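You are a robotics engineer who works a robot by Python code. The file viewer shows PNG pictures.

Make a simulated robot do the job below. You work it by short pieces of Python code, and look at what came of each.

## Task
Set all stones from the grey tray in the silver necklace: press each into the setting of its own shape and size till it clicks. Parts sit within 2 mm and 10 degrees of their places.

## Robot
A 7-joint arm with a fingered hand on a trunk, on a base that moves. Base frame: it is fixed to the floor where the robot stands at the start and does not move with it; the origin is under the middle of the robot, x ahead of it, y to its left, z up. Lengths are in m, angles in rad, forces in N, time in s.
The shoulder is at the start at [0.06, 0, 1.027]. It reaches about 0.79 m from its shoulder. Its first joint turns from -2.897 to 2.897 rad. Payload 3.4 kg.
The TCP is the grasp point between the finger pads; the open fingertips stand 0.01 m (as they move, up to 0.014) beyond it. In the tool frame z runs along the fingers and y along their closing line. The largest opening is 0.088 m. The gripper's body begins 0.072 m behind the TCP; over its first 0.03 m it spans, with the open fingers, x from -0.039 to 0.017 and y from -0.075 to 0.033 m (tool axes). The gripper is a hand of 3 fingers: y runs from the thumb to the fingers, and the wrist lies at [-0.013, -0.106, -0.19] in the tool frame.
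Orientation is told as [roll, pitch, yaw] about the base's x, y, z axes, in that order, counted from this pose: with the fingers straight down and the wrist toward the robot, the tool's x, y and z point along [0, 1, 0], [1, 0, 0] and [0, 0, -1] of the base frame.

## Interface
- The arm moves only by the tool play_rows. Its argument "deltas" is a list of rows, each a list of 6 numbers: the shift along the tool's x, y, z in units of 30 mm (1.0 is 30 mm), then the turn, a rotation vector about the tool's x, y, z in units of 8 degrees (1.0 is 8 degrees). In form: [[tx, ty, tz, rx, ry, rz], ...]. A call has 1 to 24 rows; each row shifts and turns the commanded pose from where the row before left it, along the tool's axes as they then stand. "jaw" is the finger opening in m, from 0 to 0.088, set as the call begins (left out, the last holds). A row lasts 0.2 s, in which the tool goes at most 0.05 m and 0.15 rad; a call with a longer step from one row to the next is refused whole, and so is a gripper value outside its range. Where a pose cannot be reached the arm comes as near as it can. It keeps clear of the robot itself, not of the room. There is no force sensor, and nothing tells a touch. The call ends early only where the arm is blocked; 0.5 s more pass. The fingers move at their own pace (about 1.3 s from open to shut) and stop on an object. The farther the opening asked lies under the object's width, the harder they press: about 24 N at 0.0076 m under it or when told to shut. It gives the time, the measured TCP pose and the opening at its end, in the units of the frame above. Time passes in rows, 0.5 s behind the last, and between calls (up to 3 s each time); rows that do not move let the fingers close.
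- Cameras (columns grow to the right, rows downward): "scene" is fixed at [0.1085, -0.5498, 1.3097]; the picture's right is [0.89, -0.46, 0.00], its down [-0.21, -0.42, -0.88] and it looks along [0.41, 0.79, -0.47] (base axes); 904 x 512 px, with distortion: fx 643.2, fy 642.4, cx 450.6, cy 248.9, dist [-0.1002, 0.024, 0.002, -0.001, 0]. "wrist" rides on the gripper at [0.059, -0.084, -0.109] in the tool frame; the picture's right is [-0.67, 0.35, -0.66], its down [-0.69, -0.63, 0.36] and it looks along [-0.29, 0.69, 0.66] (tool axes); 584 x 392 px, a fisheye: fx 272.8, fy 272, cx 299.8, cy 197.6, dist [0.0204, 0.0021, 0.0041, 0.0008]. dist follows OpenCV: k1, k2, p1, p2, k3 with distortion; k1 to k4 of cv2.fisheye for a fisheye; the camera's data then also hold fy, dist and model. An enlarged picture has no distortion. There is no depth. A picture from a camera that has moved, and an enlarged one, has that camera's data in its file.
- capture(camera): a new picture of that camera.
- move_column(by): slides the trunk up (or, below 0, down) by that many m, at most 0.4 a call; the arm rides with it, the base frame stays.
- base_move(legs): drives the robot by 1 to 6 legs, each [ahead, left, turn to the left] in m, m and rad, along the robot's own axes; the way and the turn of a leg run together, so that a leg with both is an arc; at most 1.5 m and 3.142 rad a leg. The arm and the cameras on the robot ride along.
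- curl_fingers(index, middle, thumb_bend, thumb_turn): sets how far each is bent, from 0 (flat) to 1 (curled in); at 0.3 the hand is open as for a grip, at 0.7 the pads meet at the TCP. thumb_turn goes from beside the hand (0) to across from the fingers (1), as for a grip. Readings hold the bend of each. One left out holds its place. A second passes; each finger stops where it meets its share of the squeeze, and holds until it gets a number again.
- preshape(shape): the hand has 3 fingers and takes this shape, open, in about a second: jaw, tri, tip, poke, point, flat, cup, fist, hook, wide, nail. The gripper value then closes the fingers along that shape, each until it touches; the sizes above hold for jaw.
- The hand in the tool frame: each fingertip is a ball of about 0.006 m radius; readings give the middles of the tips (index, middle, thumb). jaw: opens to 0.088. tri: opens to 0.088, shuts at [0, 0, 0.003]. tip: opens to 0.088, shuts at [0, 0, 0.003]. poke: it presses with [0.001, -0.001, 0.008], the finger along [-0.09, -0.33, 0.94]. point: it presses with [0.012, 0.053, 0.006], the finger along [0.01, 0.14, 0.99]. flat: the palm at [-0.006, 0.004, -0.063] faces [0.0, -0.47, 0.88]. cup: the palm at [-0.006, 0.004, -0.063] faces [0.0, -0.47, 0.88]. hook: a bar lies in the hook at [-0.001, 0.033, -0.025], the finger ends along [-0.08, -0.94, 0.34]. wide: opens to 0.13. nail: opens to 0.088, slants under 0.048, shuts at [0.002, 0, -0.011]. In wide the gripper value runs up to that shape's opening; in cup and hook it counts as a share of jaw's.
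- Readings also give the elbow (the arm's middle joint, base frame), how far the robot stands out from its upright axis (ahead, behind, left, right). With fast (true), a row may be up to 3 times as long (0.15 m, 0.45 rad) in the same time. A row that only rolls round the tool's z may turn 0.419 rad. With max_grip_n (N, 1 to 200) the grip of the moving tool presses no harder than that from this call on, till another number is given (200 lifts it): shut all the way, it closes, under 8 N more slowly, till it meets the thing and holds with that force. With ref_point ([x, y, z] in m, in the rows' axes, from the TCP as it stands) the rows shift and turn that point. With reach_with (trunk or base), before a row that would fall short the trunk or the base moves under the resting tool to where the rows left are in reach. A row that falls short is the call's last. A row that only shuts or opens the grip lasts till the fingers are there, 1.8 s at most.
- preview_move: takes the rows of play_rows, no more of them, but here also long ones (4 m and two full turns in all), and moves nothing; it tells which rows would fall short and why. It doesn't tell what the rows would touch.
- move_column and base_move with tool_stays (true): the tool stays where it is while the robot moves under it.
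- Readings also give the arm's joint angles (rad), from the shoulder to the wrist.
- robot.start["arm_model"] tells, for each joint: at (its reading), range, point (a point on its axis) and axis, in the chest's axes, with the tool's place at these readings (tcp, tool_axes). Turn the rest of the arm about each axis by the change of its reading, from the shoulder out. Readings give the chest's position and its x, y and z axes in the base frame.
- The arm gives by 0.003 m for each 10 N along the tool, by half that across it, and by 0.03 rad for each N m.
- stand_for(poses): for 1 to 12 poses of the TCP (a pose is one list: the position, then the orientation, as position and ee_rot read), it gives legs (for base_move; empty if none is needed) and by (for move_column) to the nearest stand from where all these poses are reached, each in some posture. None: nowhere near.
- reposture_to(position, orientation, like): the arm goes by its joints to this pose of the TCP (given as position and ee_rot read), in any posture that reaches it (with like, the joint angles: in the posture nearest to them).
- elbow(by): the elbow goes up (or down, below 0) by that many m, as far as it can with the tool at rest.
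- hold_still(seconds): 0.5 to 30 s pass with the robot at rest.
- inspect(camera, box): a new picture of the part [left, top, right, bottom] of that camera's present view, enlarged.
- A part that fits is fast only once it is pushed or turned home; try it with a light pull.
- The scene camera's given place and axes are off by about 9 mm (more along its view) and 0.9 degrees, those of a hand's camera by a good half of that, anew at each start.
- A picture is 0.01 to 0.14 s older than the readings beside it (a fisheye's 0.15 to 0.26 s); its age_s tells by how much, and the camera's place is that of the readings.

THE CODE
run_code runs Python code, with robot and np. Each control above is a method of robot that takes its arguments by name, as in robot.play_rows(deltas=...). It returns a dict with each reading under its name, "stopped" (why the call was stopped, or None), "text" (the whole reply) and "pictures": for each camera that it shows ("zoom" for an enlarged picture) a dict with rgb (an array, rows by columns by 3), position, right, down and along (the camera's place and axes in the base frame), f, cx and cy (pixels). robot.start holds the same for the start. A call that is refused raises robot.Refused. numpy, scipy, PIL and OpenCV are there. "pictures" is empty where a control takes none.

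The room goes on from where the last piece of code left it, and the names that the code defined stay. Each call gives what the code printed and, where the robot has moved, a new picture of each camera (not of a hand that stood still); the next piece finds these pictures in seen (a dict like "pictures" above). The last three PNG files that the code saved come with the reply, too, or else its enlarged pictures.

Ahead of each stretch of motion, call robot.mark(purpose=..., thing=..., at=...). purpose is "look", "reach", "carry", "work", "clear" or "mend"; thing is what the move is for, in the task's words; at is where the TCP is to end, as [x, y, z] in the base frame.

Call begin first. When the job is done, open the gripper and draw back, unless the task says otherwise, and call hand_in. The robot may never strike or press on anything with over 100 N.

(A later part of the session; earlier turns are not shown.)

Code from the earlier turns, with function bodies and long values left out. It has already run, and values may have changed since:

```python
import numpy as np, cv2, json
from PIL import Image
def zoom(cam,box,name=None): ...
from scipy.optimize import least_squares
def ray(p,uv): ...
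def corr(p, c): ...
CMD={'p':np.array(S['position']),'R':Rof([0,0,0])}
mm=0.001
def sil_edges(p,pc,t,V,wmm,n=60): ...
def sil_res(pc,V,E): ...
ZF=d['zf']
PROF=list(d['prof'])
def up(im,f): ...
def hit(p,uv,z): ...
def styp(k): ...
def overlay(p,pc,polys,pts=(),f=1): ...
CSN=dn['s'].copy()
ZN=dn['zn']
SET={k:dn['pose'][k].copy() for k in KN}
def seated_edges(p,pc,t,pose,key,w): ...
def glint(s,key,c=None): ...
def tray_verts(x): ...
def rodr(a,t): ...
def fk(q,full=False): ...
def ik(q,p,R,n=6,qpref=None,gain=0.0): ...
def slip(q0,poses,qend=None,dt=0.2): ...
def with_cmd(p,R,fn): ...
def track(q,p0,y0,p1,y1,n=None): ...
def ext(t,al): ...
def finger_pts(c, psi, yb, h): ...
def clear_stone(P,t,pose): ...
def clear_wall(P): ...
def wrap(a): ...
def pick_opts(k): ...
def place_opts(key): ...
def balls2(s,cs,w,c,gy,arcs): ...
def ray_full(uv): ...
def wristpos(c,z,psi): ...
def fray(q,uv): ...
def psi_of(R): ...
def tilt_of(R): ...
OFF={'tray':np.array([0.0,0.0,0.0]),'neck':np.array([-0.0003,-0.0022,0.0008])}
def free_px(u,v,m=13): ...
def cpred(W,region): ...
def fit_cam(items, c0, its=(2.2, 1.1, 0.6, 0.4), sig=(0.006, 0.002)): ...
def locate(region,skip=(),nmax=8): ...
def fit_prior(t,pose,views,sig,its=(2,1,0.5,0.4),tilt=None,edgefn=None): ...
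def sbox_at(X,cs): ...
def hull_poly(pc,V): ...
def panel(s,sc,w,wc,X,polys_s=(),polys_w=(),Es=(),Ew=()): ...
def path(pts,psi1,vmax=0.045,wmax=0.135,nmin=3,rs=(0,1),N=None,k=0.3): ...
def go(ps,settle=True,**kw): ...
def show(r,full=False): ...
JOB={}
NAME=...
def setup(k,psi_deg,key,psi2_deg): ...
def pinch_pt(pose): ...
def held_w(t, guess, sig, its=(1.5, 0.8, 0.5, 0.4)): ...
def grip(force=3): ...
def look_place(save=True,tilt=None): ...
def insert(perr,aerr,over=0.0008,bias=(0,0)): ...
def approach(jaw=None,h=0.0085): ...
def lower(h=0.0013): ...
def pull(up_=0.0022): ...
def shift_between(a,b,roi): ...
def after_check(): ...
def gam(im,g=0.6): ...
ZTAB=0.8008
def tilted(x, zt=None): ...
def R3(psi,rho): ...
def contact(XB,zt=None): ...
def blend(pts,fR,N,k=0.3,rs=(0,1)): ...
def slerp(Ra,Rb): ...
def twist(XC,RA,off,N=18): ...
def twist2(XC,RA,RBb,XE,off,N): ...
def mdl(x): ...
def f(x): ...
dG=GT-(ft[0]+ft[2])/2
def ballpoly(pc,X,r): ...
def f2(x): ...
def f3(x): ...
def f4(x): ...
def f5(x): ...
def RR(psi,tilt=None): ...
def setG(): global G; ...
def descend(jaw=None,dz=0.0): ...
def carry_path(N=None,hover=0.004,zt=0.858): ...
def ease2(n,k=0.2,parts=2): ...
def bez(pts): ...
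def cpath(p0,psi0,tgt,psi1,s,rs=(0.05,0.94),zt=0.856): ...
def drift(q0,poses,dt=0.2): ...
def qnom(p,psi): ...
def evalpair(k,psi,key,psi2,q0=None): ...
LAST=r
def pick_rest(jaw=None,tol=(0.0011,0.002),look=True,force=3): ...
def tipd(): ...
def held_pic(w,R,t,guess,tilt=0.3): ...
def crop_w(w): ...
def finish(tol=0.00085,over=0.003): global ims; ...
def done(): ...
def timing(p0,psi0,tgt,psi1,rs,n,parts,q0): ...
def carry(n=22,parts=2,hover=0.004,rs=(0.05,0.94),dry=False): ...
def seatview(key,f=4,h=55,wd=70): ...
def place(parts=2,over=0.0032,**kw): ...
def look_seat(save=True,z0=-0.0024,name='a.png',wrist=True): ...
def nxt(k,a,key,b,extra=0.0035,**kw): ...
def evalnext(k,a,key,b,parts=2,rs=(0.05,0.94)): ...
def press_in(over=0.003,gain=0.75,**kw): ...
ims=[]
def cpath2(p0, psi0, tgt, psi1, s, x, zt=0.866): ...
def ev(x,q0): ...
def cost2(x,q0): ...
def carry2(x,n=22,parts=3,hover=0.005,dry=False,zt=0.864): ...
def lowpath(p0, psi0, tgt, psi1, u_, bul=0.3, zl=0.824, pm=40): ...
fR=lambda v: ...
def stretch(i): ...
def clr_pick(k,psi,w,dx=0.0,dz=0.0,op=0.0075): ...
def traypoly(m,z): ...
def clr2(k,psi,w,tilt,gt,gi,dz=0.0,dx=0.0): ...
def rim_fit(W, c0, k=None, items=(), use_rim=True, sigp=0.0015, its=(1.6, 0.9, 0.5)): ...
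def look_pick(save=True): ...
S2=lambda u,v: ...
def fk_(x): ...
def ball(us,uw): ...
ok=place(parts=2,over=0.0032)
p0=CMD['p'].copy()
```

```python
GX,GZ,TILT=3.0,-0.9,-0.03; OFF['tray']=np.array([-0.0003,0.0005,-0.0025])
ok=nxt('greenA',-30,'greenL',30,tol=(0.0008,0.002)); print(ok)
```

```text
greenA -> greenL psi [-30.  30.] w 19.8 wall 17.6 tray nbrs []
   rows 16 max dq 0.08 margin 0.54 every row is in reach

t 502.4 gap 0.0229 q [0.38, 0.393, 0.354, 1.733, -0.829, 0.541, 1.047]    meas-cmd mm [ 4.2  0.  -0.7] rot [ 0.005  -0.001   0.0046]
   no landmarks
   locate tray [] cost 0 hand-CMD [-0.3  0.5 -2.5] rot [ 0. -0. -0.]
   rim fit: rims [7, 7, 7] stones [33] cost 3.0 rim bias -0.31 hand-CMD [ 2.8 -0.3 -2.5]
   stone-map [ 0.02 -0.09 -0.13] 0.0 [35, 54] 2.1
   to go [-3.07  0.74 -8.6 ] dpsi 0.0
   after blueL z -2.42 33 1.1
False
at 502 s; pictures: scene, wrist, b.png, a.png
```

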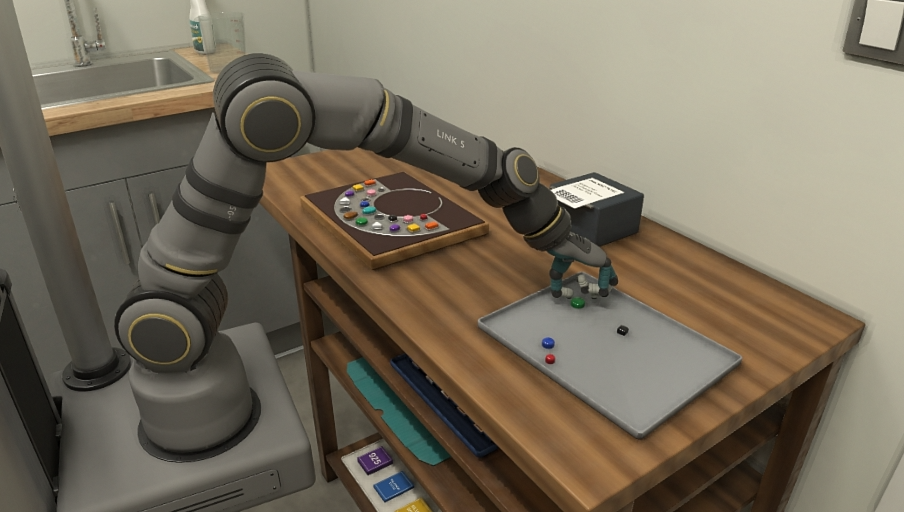

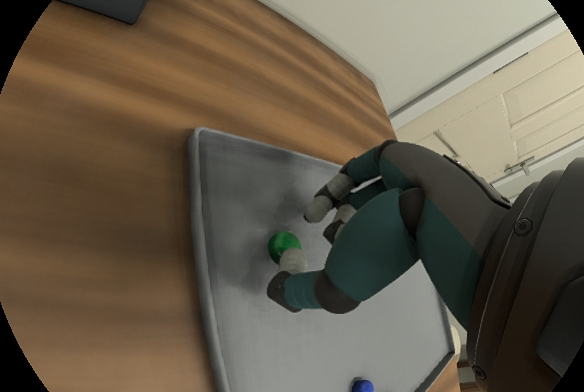

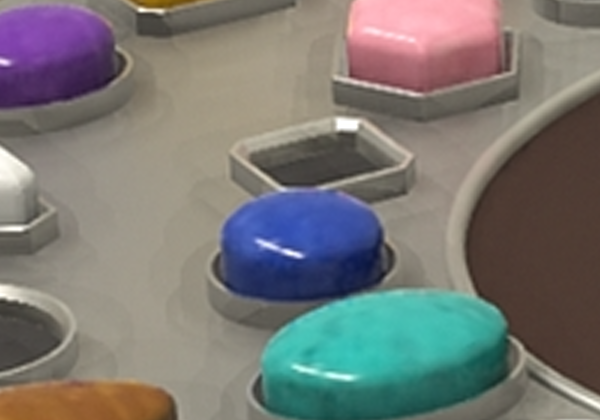

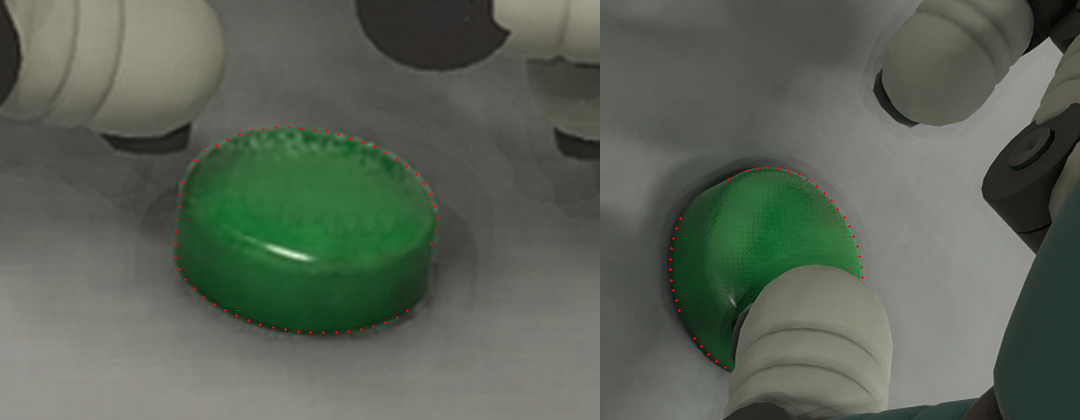

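```python
look_pick(False)
if np.linalg.norm(JOB['err'][:2])<0.004: ok=pick_rest(look=False,tol=(0.0008,0.002)); print(ok)
```

```text
no landmarks
   locate tray [] cost 0 hand-CMD [-0.3  0.5 -2.5] rot [ 0. -0. -0.]
   rim fit: rims [7, 7, 7] stones [33] cost 3.0 rim bias -0.31 hand-CMD [ 2.8 -0.3 -2.5]
   stone-map [ 0.03 -0.09 -0.13] 0.0 [35, 54] 2.1
   to go [-3.06  0.72 -8.61] dpsi 0.0
t 503.9 gap 0.0229 q [0.365, 0.387, 0.335, 1.768, -0.857, 0.517, 1.086]    meas-cmd mm [ 2.  -0.2 -2.8] rot [ 0.005  -0.001   0.0046]
   no landmarks
   locate tray [] cost 0 hand-CMD [ 2.8 -0.3 -2.5] rot [ 0. -0. -0.]
   rim fit: rims [7, 7, 7] stones [32] cost 2.2 rim bias -0.31 hand-CMD [ 1.   0.5 -2.7]
   stone-map [ 0.06 -0.1  -0.13] 0.0 [31, 35] 1.3
   to go [ 1.79 -0.83  0.14] dpsi 0.0
   in tool axes [ 0.18  1.96 -0.08]
t 505.1 gap 0.0148 q [0.365, 0.387, 0.337, 1.768, -0.855, 0.517, 1.086]    meas-cmd mm [ 2.  -0.1 -2.5] rot [ 0.005  -0.001   0.0046]
   before [ 3.18  2.08 -0.98] 30.7 gripped [ 3.58 -0.57 -1.06] 30.7 29 2.1
   tips 26.9
True
at 505 s; pictures: scene, wrist, a.png
```

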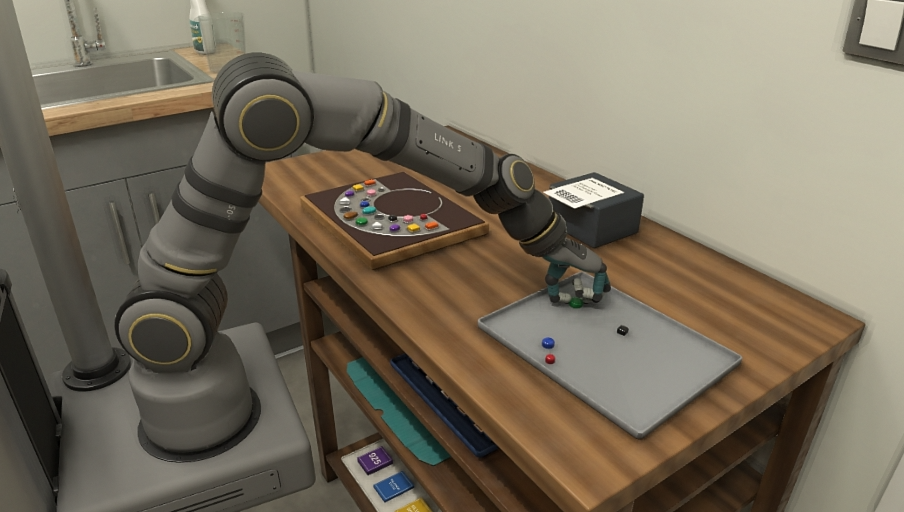

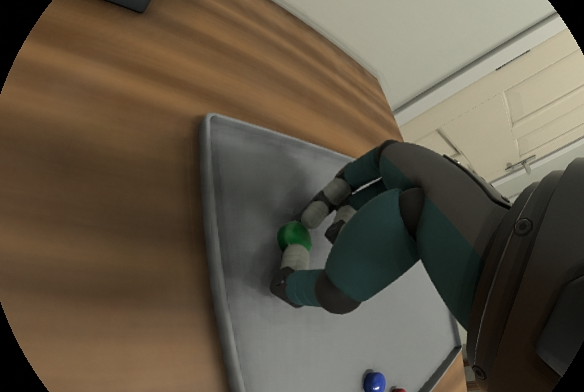

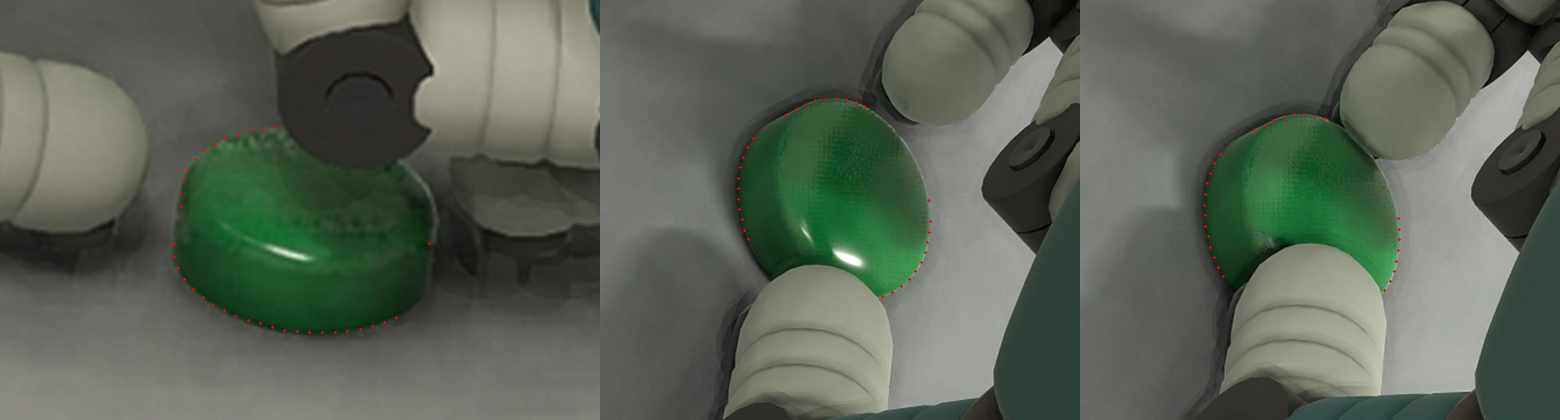

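```python
def finish(tol=0.00085,over=0.003):
    global ims
    ims=[JOB['im']]; ok=False
    if np.linalg.norm(JOB['perr'][:2])<tol and abs(JOB['aerr'])<0.05:
        d0=tipd(); x=press_in(over=over,gain=0.75); ims.append(JOB['im'])
        if abs(x[2])<0.0004:
            x=pull(0.0035); ims.append(JOB['im']); print('   tips',d0,'->',tipd()); ok=abs(x[2])<0.0005
    Image.fromarray(gam(np.vstack(ims),0.8)).save('a.png'); return ok
OFF['neck']=np.array([-0.0007,-0.0015,0.0003]); ok=place(parts=2,over=0.0032); print(ok)
```

```text
model down 0.006 end [ 0.031  0.047 -0.013] dq 0.07 margin 0.43 qend [-0.04  0.1   0.87  2.07 -0.71  0.46  0.91]
t 510.1 gap 0.0145 q [0.248, -0.051, 0.606, 2.114, -0.407, 0.45, 0.639]    meas-cmd mm [-0.  -1.8  0.1] rot [ 0.003  -0.003   0.0016]
t 515.1 gap 0.0145 q [-0.075, 0.093, 0.813, 2.063, -0.674, 0.45, 0.867]    meas-cmd mm [ 0.2 -0.5 -0.8] rot [-0.001   0.      0.0034]
   held [ 3.55 -0.59 -1.08] [ 0.   -0.01 -0.  ]
   held [ 3.74 -0.33 -0.85] [ 0.01 -0.02 -0.  ]
   held [ 3.87 -0.43 -0.93] [ 0.02 -0.02 -0.  ]
   locate neck [('greenR', 31), ('purpleL', 33), ('pinkL', 33), ('yellowL', 32), ('blackR', 28), ('redL', 57), ('pinkR', 32), ('orangeL', 32)] cost 21 hand-CMD [-0.1 -2.1 -0.1] rot [-0. -0.  4.]
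   stone-setting [ 0.9  -0.29  4.17] ang 0.0 tilt [-0.017 -0.002] held [ 3.71 -0.11 -0.58] was [ 3.58 -0.57 -1.06] [38, 38] 1.8
t 516.9 gap 0.0145 q [-0.082, 0.099, 0.81, 2.065, -0.693, 0.449, 0.887]    meas-cmd mm [1.4 0.5 1.4] rot [-0.001   0.      0.0034]
   locate neck [('greenR', 30), ('purpleL', 33), ('pinkL', 33), ('yellowL', 32), ('blackR', 30), ('redL', 56), ('orangeL', 32), ('pinkR', 32)] cost 20 hand-CMD [ 0.6 -1.4  0.8] rot [ 0. -1.  4.]
   stone-setting [0.71 0.69 2.26] ang 0.0 tilt [-0.019 -0.001] held [ 3.72 -0.13 -0.6 ] was [ 3.71 -0.11 -0.58] [35, 37] 0.8
False
at 517 s; pictures: scene, wrist, b.png, a.png
```

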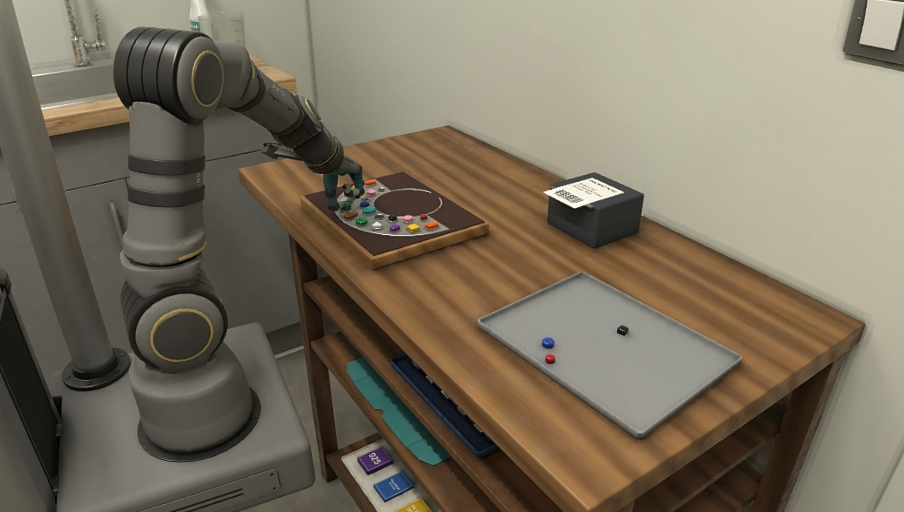

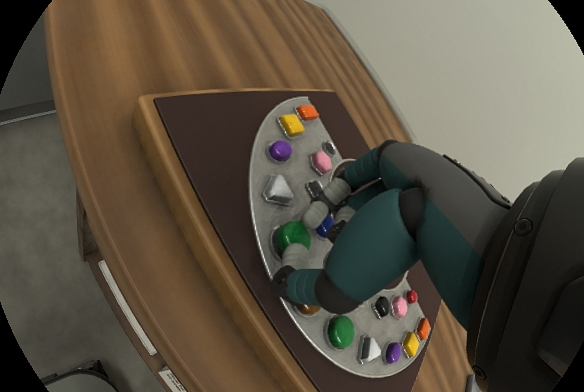

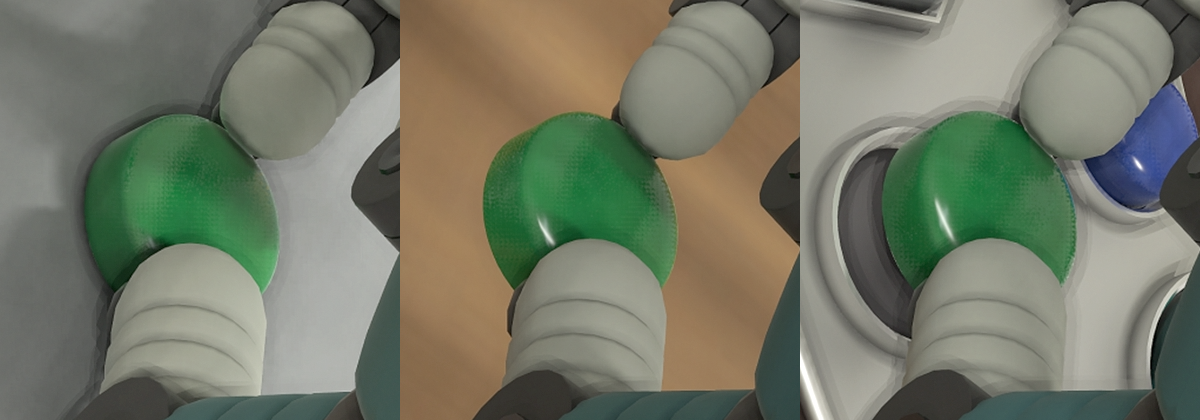

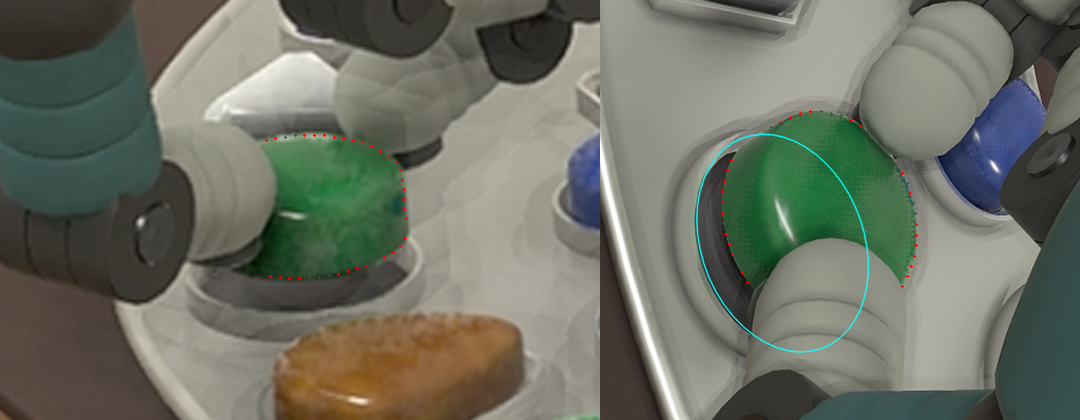

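```python
lower(h=0.001); ok=finish(over=0.0032); print(ok)
```

```text
t 518.2 gap 0.0145 q [-0.086, 0.101, 0.806, 2.073, -0.707, 0.44, 0.902]    meas-cmd mm [ 0.   0.6 -0.6] rot [-0.001   0.      0.0034]
   locate neck [('greenR', 31), ('purpleL', 33), ('pinkL', 33), ('yellowL', 32), ('blackR', 28), ('redL', 56), ('purpleR', 33), ('pinkR', 32)] cost 21 hand-CMD [ 0.5 -1.6 -0.8] rot [ 1. -0.  5.]
   stone-setting [-0.08 -0.15 -0.7 ] ang 0.0 tilt [-0.013  0.001] held [ 3.68 -0.06 -0.49] was [ 3.72 -0.13 -0.6 ] [30, 27] 1.6
t 520.1 gap 0.0148 q [-0.094, 0.106, 0.799, 2.079, -0.73, 0.435, 0.925]    meas-cmd mm [0.8 0.2 2.5] rot [ 0.002  -0.002   0.0034]
   locate neck [('greenR', 32), ('purpleL', 33), ('pinkL', 33), ('yellowL', 32), ('blackR', 27), ('redL', 57), ('purpleR', 33), ('pinkR', 32)] cost 23 hand-CMD [ 0.5 -1.7  1.7] rot [ 2. -2.  4.]
   seat [-0.17 -0.05 -2.37] ang  tilt [-0.007  0.01 ] [21, 22] 1.2 z only [(np.float64(-2.52), 21), (np.float64(-2.5), 21)] hand over rim [ 1.9 -3.3 -3.6]
t 522.0 gap 0.0001 q [-0.082, 0.094, 0.81, 2.066, -0.686, 0.449, 0.883]    meas-cmd mm [-0.   0.4  1.6] rot [0.     0.     0.0024]
   locate neck [('greenR', 29), ('purpleL', 33), ('pinkL', 33), ('yellowL', 32), ('blackR', 29), ('redL', 57), ('purpleR', 33), ('pinkR', 32)] cost 19 hand-CMD [ 0.2 -1.1  0.9] rot [ 1. -0.  5.]
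   seat [-0.15 -0.06 -2.4 ] ang  tilt [ 0.015 -0.041] [6, 7] 0.6 z only [(np.float64(-2.62), 7), (np.float64(-2.8), 7)] hand over rim [ 1.7 -2.7  2.3]
   tips 26.2 -> 8.6
True
at 522 s; pictures: scene, wrist, a.png
```

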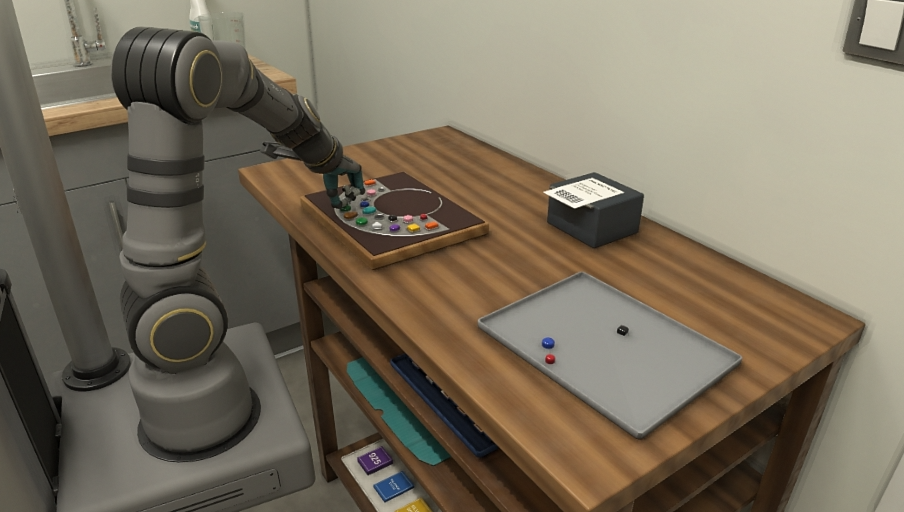

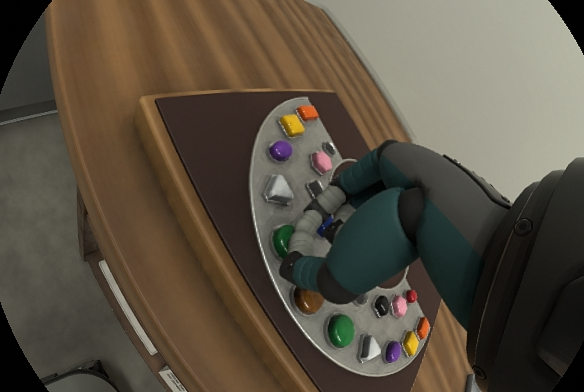

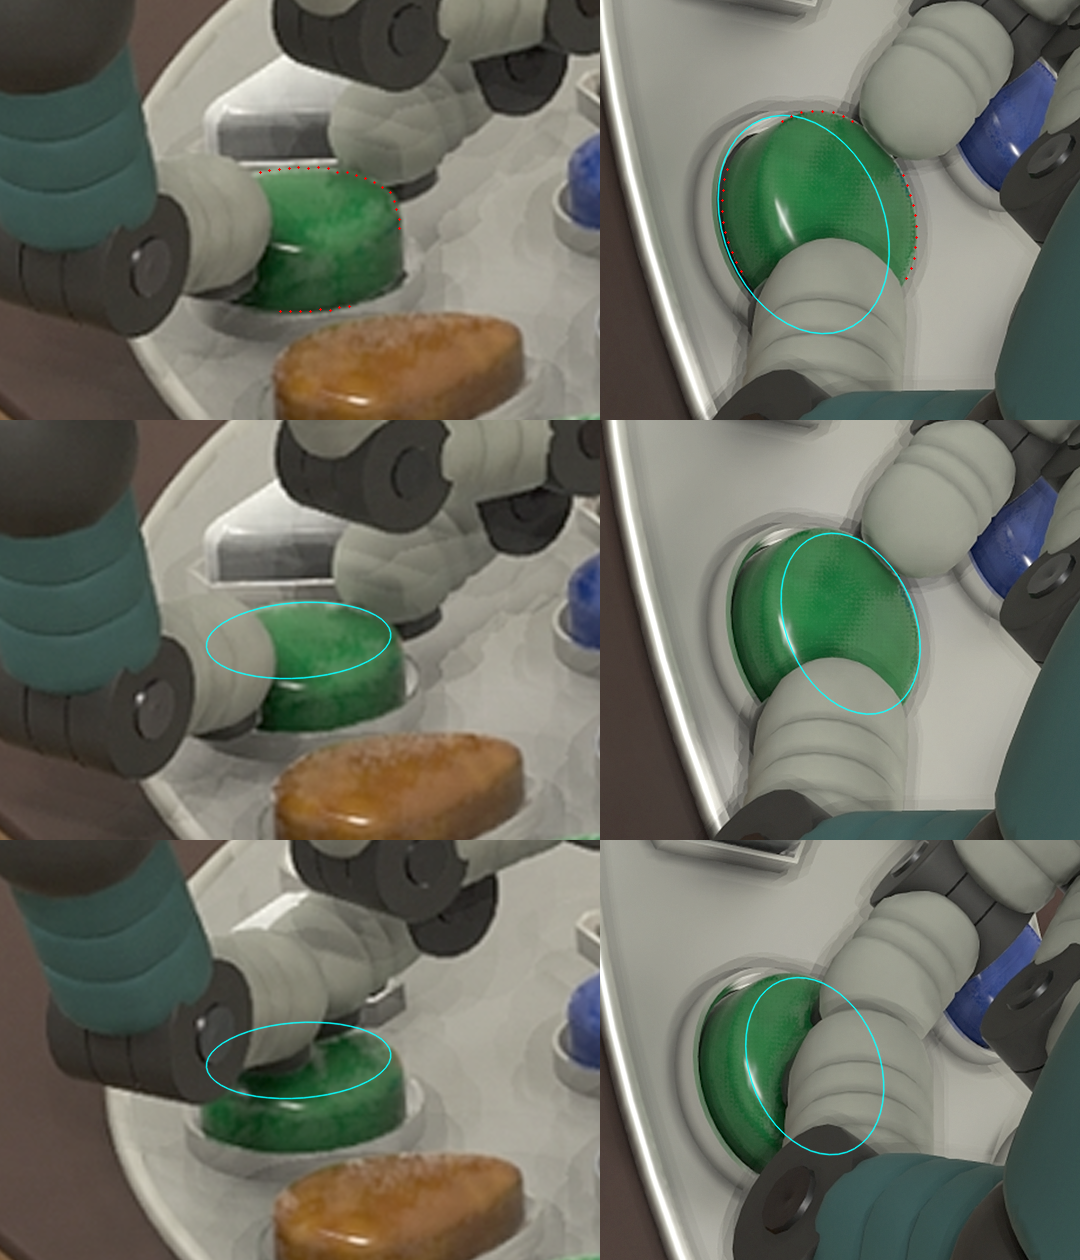

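```python
for key in ['blackL','pinkL']:
    for o in place_opts(key): print(key,round(np.degrees(o['psi']),1),round(o['w']*1000,1),{j:round(float(v)*1000,1) for j,v in o['cl'].items() if v<0.006})
def clr_place(key,psi,w,op=0.0065):
    c=SET[key][:2]; P=np.vstack([finger_pts(c,psi,w/2+op,ZN+0.0082),finger_pts(c,psi,w/2+0.0035,ZN+0.0085)])
    return {j:round(float(clear_stone(P,styp(j),SET[j]-[0,0,0.0024,0]))*1000,1) for j in SET if j!=key and np.linalg.norm(SET[j][:2]-c)<0.07 and clear_stone(P,styp(j),SET[j]-[0,0,0.0024,0])<0.006}
for a in (-25,-22,-20,-18,-15,42,45,48): print('blueR',a,clr_place('blueR',np.radians(a),0.0159))
for a in (-45,-40,-35,-25,-20,-15,-12,-10,65,70,75,80): print('redL',a,clr_place('redL',np.radians(a),0.0119))
```

```text
blackL 7.5 11.8 {'whiteL': 1.4, 'pinkL': 4.3}
blackL 97.5 11.8 {'blueL': 2.0}
blackL -82.5 11.8 {'purpleL': 2.2, 'blueL': 2.8, 'pinkL': 5.6}
pinkL 37.5 15.5 {'blackL': -0.9, 'redL': 0.0}
pinkL 97.5 15.5 {'yellowL': 1.8}
pinkL -82.5 15.5 {'yellowL': 0.4, 'orangeL': 5.2}
pinkL -22.5 15.5 {'purpleL': 0.8}
blueR -25 {'greenR': 5.9, 'brown': 3.3, 'blackR': 2.0, 'teal': 5.1}
blueR -22 {'greenR': 4.7, 'brown': 3.5, 'blackR': 2.7}
blueR -20 {'greenR': 4.0, 'brown': 3.7, 'blackR': 3.2}
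blueR -18 {'greenR': 3.3, 'brown': 4.0, 'blackR': 3.7}
blueR -15 {'greenR': 2.4, 'brown': 4.5, 'blackR': 4.6}
blueR 42 {'whiteR': 3.5, 'greenR': 1.9}
blueR 45 {'whiteR': 2.5, 'greenR': 2.6}
blueR 48 {'whiteR': 1.9, 'greenR': 3.6}
redL -45 {'yellowL': 3.3, 'orangeL': 1.8}
redL -40 {'yellowL': 2.3, 'orangeL': 3.0}
redL -35 {'yellowL': 1.8, 'orangeL': 4.7}
redL -25 {'yellowL': 1.5, 'pinkL': 5.8}
redL -20 {'yellowL': 1.8, 'pinkL': 4.5}
redL -15 {'yellowL': 2.0, 'pinkL': 3.3}
redL -12 {'yellowL': 2.4, 'pinkL': 2.6}
redL -10 {'yellowL': 2.9, 'pinkL': 2.1}
redL 65 {'pinkL': 3.1}
redL 70 {'pinkL': 4.5}
redL 75 {'orangeL': 5.4, 'pinkL': 5.9}
redL 80 {'orangeL': 4.0}
at 522 s; pictures: none, as the robot has not moved
```

```python
evalnext('blueA',-45,'blueR',-19); print(clr_pick('blueA',np.radians(-45),0.0158,0.003))
GX,GZ,TILT=3.0,-0.9,-0.03; OFF['tray']=np.array([0.0007,0.0003,-0.0026])
ok=nxt('blueA',-45,'blueR',-19,tol=(0.0008,0.002)); print(ok)
```

```text
blueA      -45 blueR     -19.0 down 0.006 end [ 0.038  0.041 -0.008] margin 0.4 q0 [ 0.5  0.2  0.4  2.1 -0.9  0.5  1.3] q1 [-0.1  0.3  0.9  1.9 -1.1  1.1  1.8]
(np.float64(15.1), np.float64(23.8))
blueA -> blueR psi [-45. -19.] w 15.8 wall 15.0 tray nbrs []
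   rows 17 max dq 0.13 margin 0.3 every row is in reach

t 526.3 gap 0.0205 q [0.658, 0.143, 0.483, 2.065, -0.913, 0.541, 1.297]    meas-cmd mm [ 1.3  0.2 -2.6] rot [ 0.002   0.     -0.0006]
   locate tray [('blackA', 59)] cost 2 hand-CMD [ 1.5  0.3 -3. ] rot [ 1. -0.  0.]
   rim fit: rims [7, 7, 7, 7, 7, 7, 7] stones [60, 38] cost 7.2 rim bias -0.05 hand-CMD [ 0.7  1.  -2.7]
   stone-map [-0.03 -0.06 -0.09] 0.0 [38, 60] 2.7
   to go [-0.05 -0.74 -8.47] dpsi 0.0
   after greenL z -2.55 32 1.0
t 527.8 gap 0.0205 q [0.646, 0.162, 0.473, 2.072, -0.956, 0.527, 1.34]    meas-cmd mm [ 2.1 -0.5 -2.1] rot [ 0.002  -0.     -0.0006]
   locate tray [('blackA', 60)] cost 2 hand-CMD [ 2.1  0.6 -2.8] rot [ 0. -1.  1.]
   rim fit: rims [7, 7, 7, 7, 7, 7, 7] stones [60, 40] cost 8.8 rim bias -0.02 hand-CMD [ 1.2  1.4 -2.4]
   stone-map [-0.01 -0.06 -0.08] 0.0 [39, 42] 2.4
   to go [-0.47 -0.41 -0.31] dpsi 0.0
   in tool axes [-0.63 -0.05  0.3 ]
t 529.5 gap 0.0103 q [0.646, 0.162, 0.473, 2.072, -0.955, 0.529, 1.34]    meas-cmd mm [ 2.1 -0.5 -1.9] rot [ 0.002  -0.     -0.0006]
   before [ 2.37 -0.45 -0.6 ] 45.9 gripped [ 3.02 -0.25 -0.61] 45.9 29 0.4
   tips 23.4
True
at 530 s; pictures: scene, wrist, b.png, a.png
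```

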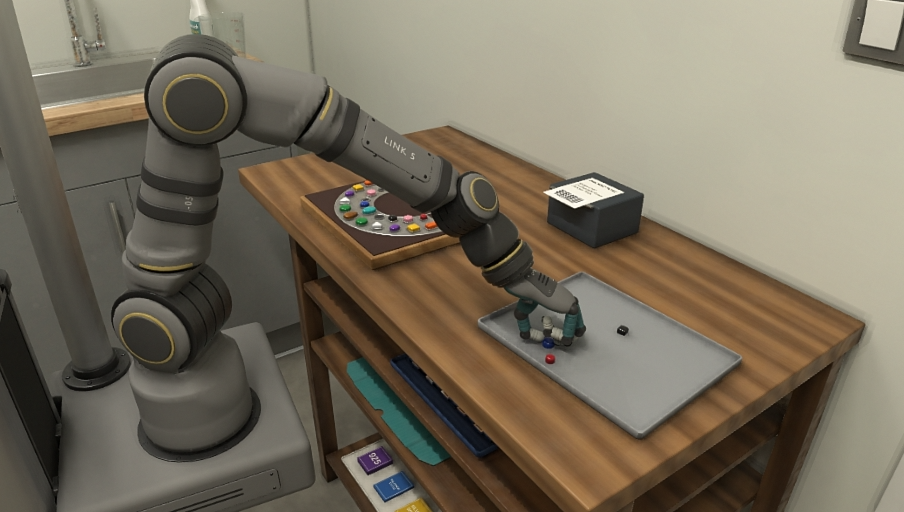

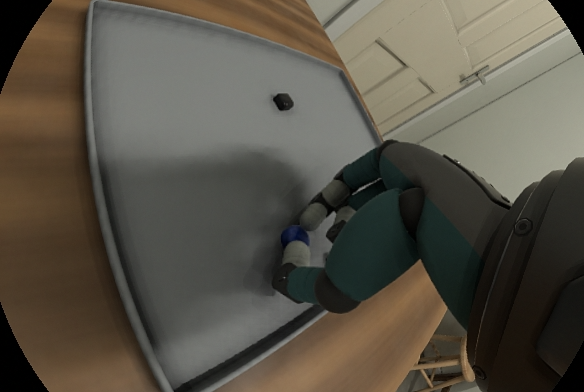

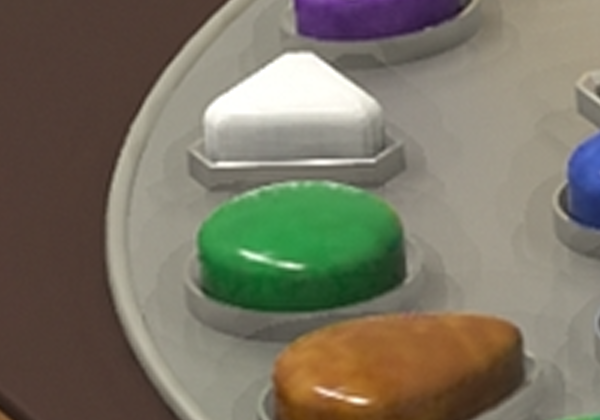

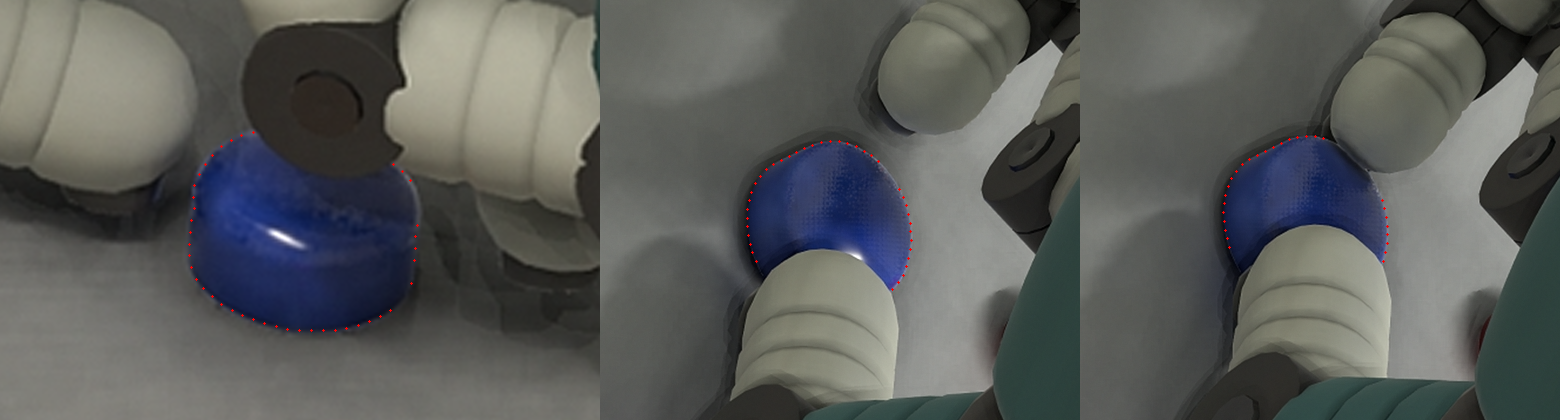

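```python
OFF['neck']=np.array([0.0,-0.0013,0.0002]); ok=place(parts=2,over=0.0032); print(ok)
```

```text
model down 0.008 end [ 0.038  0.04  -0.012] dq 0.06 margin 0.39 qend [-0.02  0.35  1.    1.89 -1.09  1.15  1.83]
t 534.6 gap 0.0 q [0.368, -0.094, 0.757, 2.149, -0.709, 0.763, 1.391]    meas-cmd mm [ 0.6  0.3 -2.3] rot [ 0.     -0.004   0.0013]
Traceback (most recent call last):
  File "code201", line 1, in <module>
    OFF['neck']=np.array([0.0,-0.0013,0.0002]); ok=place(parts=2,over=0.0032); print(ok)
                                                   ~~~~~^^^^^^^^^^^^^^^^^^^^^
  File "code135", line 3, in place
    carry(parts=parts,**kw); look_place(True,tilt=0.3)
    ~~~~~^^^^^^^^^^^^^^^^^^
  File "code131", line 21, in carry
    if tipd()<d0-4: raise RuntimeError('dropped')
                    ^^^^^^^^^^^^^^^^^^^^^^^^^^^^^
RuntimeError: dropped
at 535 s; pictures: scene, wrist, 2074_zoom.png
```

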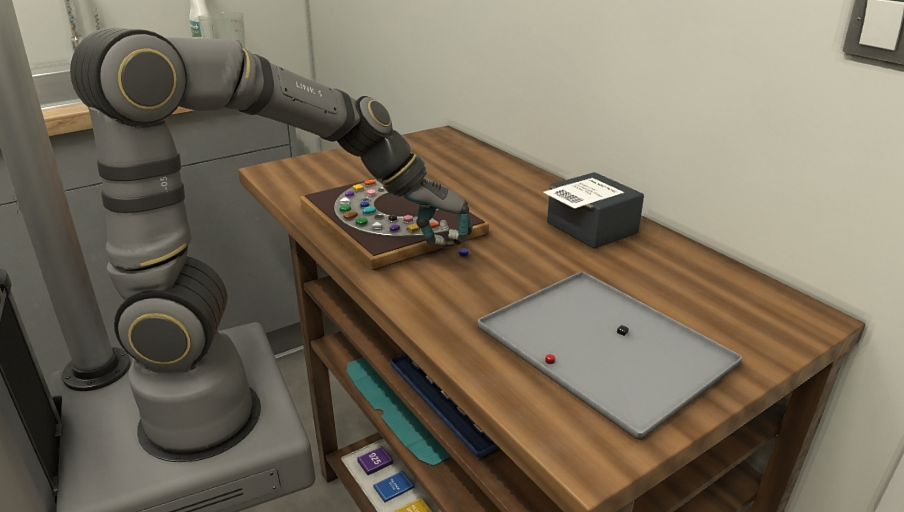

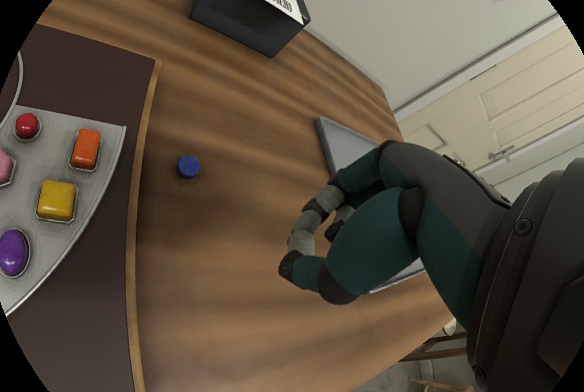

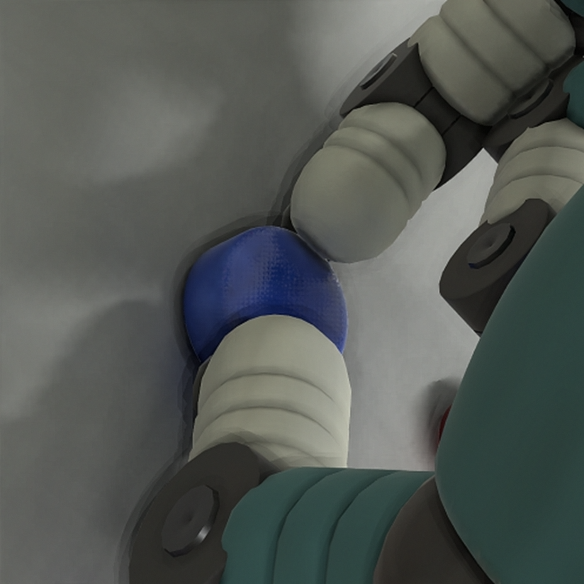

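```python
s=zoom('scene',[434,232,494,272]); w=zoom('wrist',[158,137,218,197])
print(s['rgb'].shape,w['rgb'].shape)
a=Image.fromarray(gam(s['rgb'],0.7)); b=Image.fromarray(gam(w['rgb'],0.7)); b=b.resize((a.height,a.height))
Image.fromarray(np.hstack([np.array(a),np.array(b)])).save('a.png')
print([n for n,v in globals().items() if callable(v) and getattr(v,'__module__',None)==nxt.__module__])
print(CMD,ZF,ZN)
```

```text
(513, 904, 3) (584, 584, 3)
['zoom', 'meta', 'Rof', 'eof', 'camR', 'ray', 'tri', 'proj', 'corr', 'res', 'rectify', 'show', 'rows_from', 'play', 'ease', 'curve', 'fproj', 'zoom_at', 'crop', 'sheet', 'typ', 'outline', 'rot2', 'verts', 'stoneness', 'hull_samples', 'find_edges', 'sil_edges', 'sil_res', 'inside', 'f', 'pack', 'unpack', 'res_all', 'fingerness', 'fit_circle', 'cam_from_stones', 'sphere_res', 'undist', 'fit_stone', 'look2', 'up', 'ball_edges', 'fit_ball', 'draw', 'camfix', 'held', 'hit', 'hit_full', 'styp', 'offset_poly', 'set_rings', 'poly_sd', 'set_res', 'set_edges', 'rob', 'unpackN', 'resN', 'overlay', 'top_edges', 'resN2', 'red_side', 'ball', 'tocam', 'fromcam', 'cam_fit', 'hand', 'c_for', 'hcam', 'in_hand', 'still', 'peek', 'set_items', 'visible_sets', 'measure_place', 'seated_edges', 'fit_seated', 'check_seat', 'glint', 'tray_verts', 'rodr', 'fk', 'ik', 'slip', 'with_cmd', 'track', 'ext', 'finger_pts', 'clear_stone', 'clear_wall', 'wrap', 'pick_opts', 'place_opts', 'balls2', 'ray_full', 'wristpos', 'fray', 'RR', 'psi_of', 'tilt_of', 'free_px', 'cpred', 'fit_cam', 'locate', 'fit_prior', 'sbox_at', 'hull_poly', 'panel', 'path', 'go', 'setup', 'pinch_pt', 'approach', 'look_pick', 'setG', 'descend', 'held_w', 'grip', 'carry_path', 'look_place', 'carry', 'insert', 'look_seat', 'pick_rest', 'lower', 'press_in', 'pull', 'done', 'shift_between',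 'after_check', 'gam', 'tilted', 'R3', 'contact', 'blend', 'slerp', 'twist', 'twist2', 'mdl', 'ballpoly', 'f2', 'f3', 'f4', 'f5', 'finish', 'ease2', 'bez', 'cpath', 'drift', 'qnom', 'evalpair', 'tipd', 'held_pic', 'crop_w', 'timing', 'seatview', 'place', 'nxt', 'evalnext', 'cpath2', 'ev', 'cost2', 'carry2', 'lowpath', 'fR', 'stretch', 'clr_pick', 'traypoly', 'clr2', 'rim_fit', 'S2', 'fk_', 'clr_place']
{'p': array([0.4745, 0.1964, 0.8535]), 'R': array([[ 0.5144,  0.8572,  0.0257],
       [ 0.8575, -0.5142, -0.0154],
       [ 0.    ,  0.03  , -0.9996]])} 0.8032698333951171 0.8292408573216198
at 535 s; pictures: a.png
```

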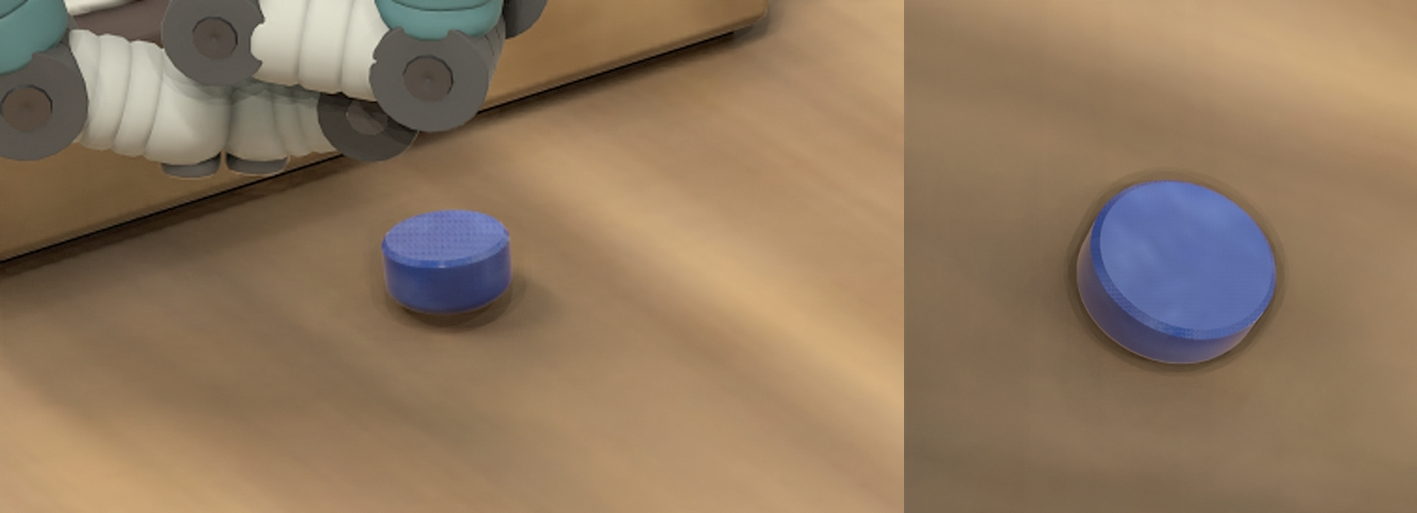

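```python
import linecache
print(PROF,ZTAB,dG,np.array(LAST['fingertips']),LAST['joint angles'],LAST['elbow'])
L=locate('neck'); s=zoom('scene',[434,232,494,272]); sc=corr(s,CSN); w=zoom('wrist',[158,137,218,197]); wc=corr(w,L['c'])
g=hit(sc,(447,265),ZTAB+0.0034); print(g)
pr,_,o,ED,V=fit_prior('blue',np.r_[g[:2],ZTAB,0],[(w,wc),(s,sc)],[0.004,0.004,0.002,0.1],its=(3,1.5,0.8,0.4)); print(pr,o.cost,[len(e[0]) for e in ED]); PB=pr.copy()
s2=zoom('scene',[415,215,475,255]); sc2=corr(s2,CSN)
H=lambda P:L['hp']+np.array(P)*mm@L['hR'].T
ft=np.array(LAST['fingertips'])
polys=[H([[3.2,-9,z],[3.2,0,z],[3.2,9,z]]) for z in (-2,-4,-6)]+[ballpoly(sc2,L['hp']+L['hR']@f_,0.006) for f_ in ft]
Image.fromarray(up(gam(overlay(s2,sc2,polys,[]),0.7),1)).save('a.png')
w3=zoom('wrist',[270,180,370,280]); Image.fromarray(gam(w3['rgb'],0.6)).save('b.png')
```

```text
[np.float64(5.649773105918394), np.float64(6.858718794358181), np.float64(0.8956208901154111)] 0.8008 [0.0023 0.0012 0.0014] [[ 0.003   0.0034 -0.0105]
 [-0.0074 -0.0028 -0.0427]
 [ 0.0022 -0.0061 -0.0126]] [0.368, -0.094, 0.757, 2.149, -0.709, 0.763, 1.391] [0.1023, 0.1434, 1.1595]
   locate neck [('orangeR', 31), ('yellowR', 31), ('redR', 32)] cost 3 hand-CMD [-1.6 -0.1 -1.7] rot [-1.  2.  0.]
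[0.5308 0.2504 0.8042]
[0.5298 0.2491 0.8025 0.    ] 17.895886046968116 [51, 59]
at 535 s; pictures: a.png, b.png
```

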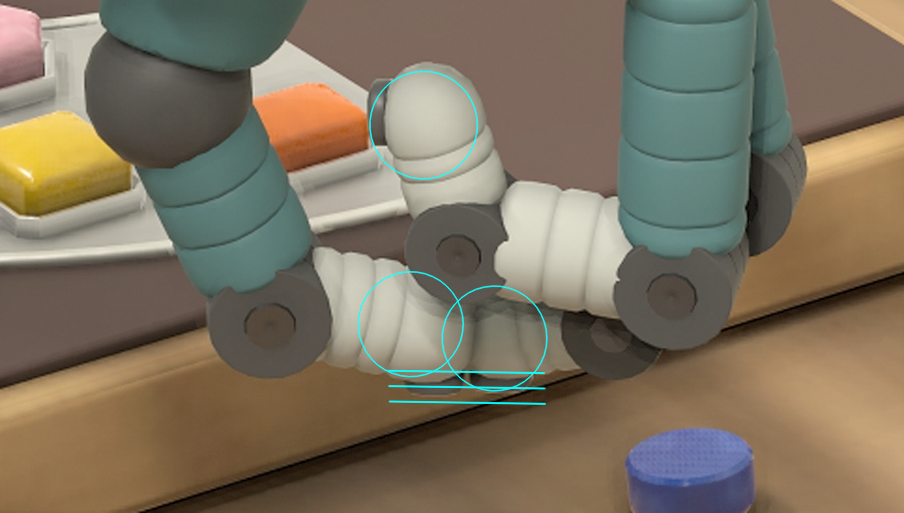

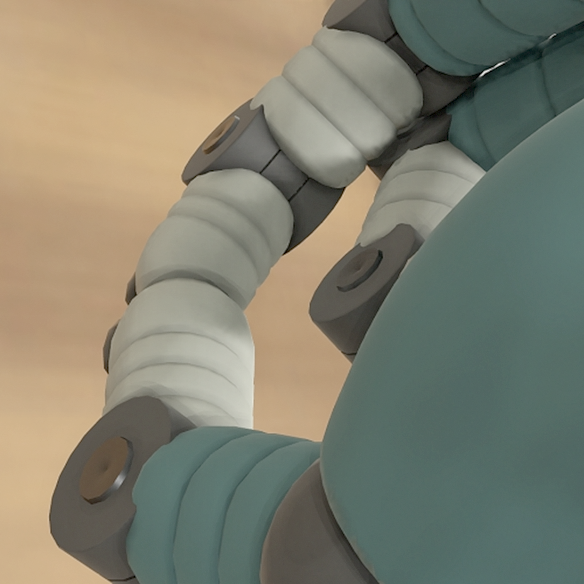

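```python
def hitx(q,uv,x,L):
    o=(q['position']-L['hp'])@L['hR']; d=ray(q,uv); d=np.ravel(d[1] if isinstance(d,tuple) else d)@L['hR']; return (o+d*(x*mm-o[0])/d[0])*1000
for uv in [(458,256),(672,297)]: print(uv,[hitx(sc2,uv,x,L).round(1) for x in (-12,-15,-18)])
for uv in [(269,325),(610,335)]: print(uv,[hitx(sc2,uv,x,L).round(1) for x in (0,-3,-5)])
an=np.linspace(0,2*np.pi,48,endpoint=False); C48=np.c_[np.cos(an),np.sin(an)]
def disc(Rr=7.9,Hh=7.4,cb=0.9,rt=1.4):
    rings=[(Rr-cb,0),(Rr,cb)]+[(Rr-rt+rt*np.cos(a),Hh-rt+rt*np.sin(a)) for a in np.linspace(0,np.pi/2,4)]
    return np.vstack([np.c_[C48*r,np.full(48,z-Hh/2)] for r,z in rings])*mm
x0=np.r_[PB[:2],PB[2]+0.003,7.9,7.4,0.9,1.4]
for wd in (1.5,0.8,0.4):
    Vf=lambda x:disc(*x[3:])*[1,1,-1]+x[:3]
    ED=[sil_edges(p,q,'blue',Vf(x0),wd) for p,q in ((w,wc),(s,sc))]
    o=least_squares(lambda x:np.r_[sil_res(wc,Vf(x),ED[0][0])/3,sil_res(sc,Vf(x),ED[1][0])/3,(x[3:]-[7.9,7.4,0.9,1.4])/0.5],x0,x_scale=[.001]*3+[1]*4); x0=o.x
print(x0,o.cost,'bottom',x0[2]-x0[4]*mm/2)
V=Vf(x0); Image.fromarray(gam(np.hstack([overlay(s,sc,[V[:48],V[48:96]],[ED[1][0]])[:,200:700],overlay(w,wc,[V[:48],V[48:96]],[ED[0][0]])[:513]]),0.7)).save('a.png')
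```

```text
(458, 256) [array([-12. ,   1.1, -28.6]), array([-15. ,   1.4, -30.2]), array([-18. ,   1.7, -31.7])]
(672, 297) [array([-12. ,  25. , -23.9]), array([-15. ,  25.2, -25.4]), array([-18. ,  25.4, -27. ])]
(269, 325) [array([  0. , -22.1, -13.3]), array([ -3. , -21.7, -14.9]), array([ -5. , -21.5, -15.9])]
(610, 335) [array([  0. ,  17. , -12.7]), array([ -3. ,  17.2, -14.2]), array([ -5. ,  17.4, -15.3])]
[0.5298 0.2492 0.8058 7.9367 6.9906 1.0406 0.4644] 23.22820719361844 bottom 0.8022839658130769
at 535 s; pictures: a.png
```

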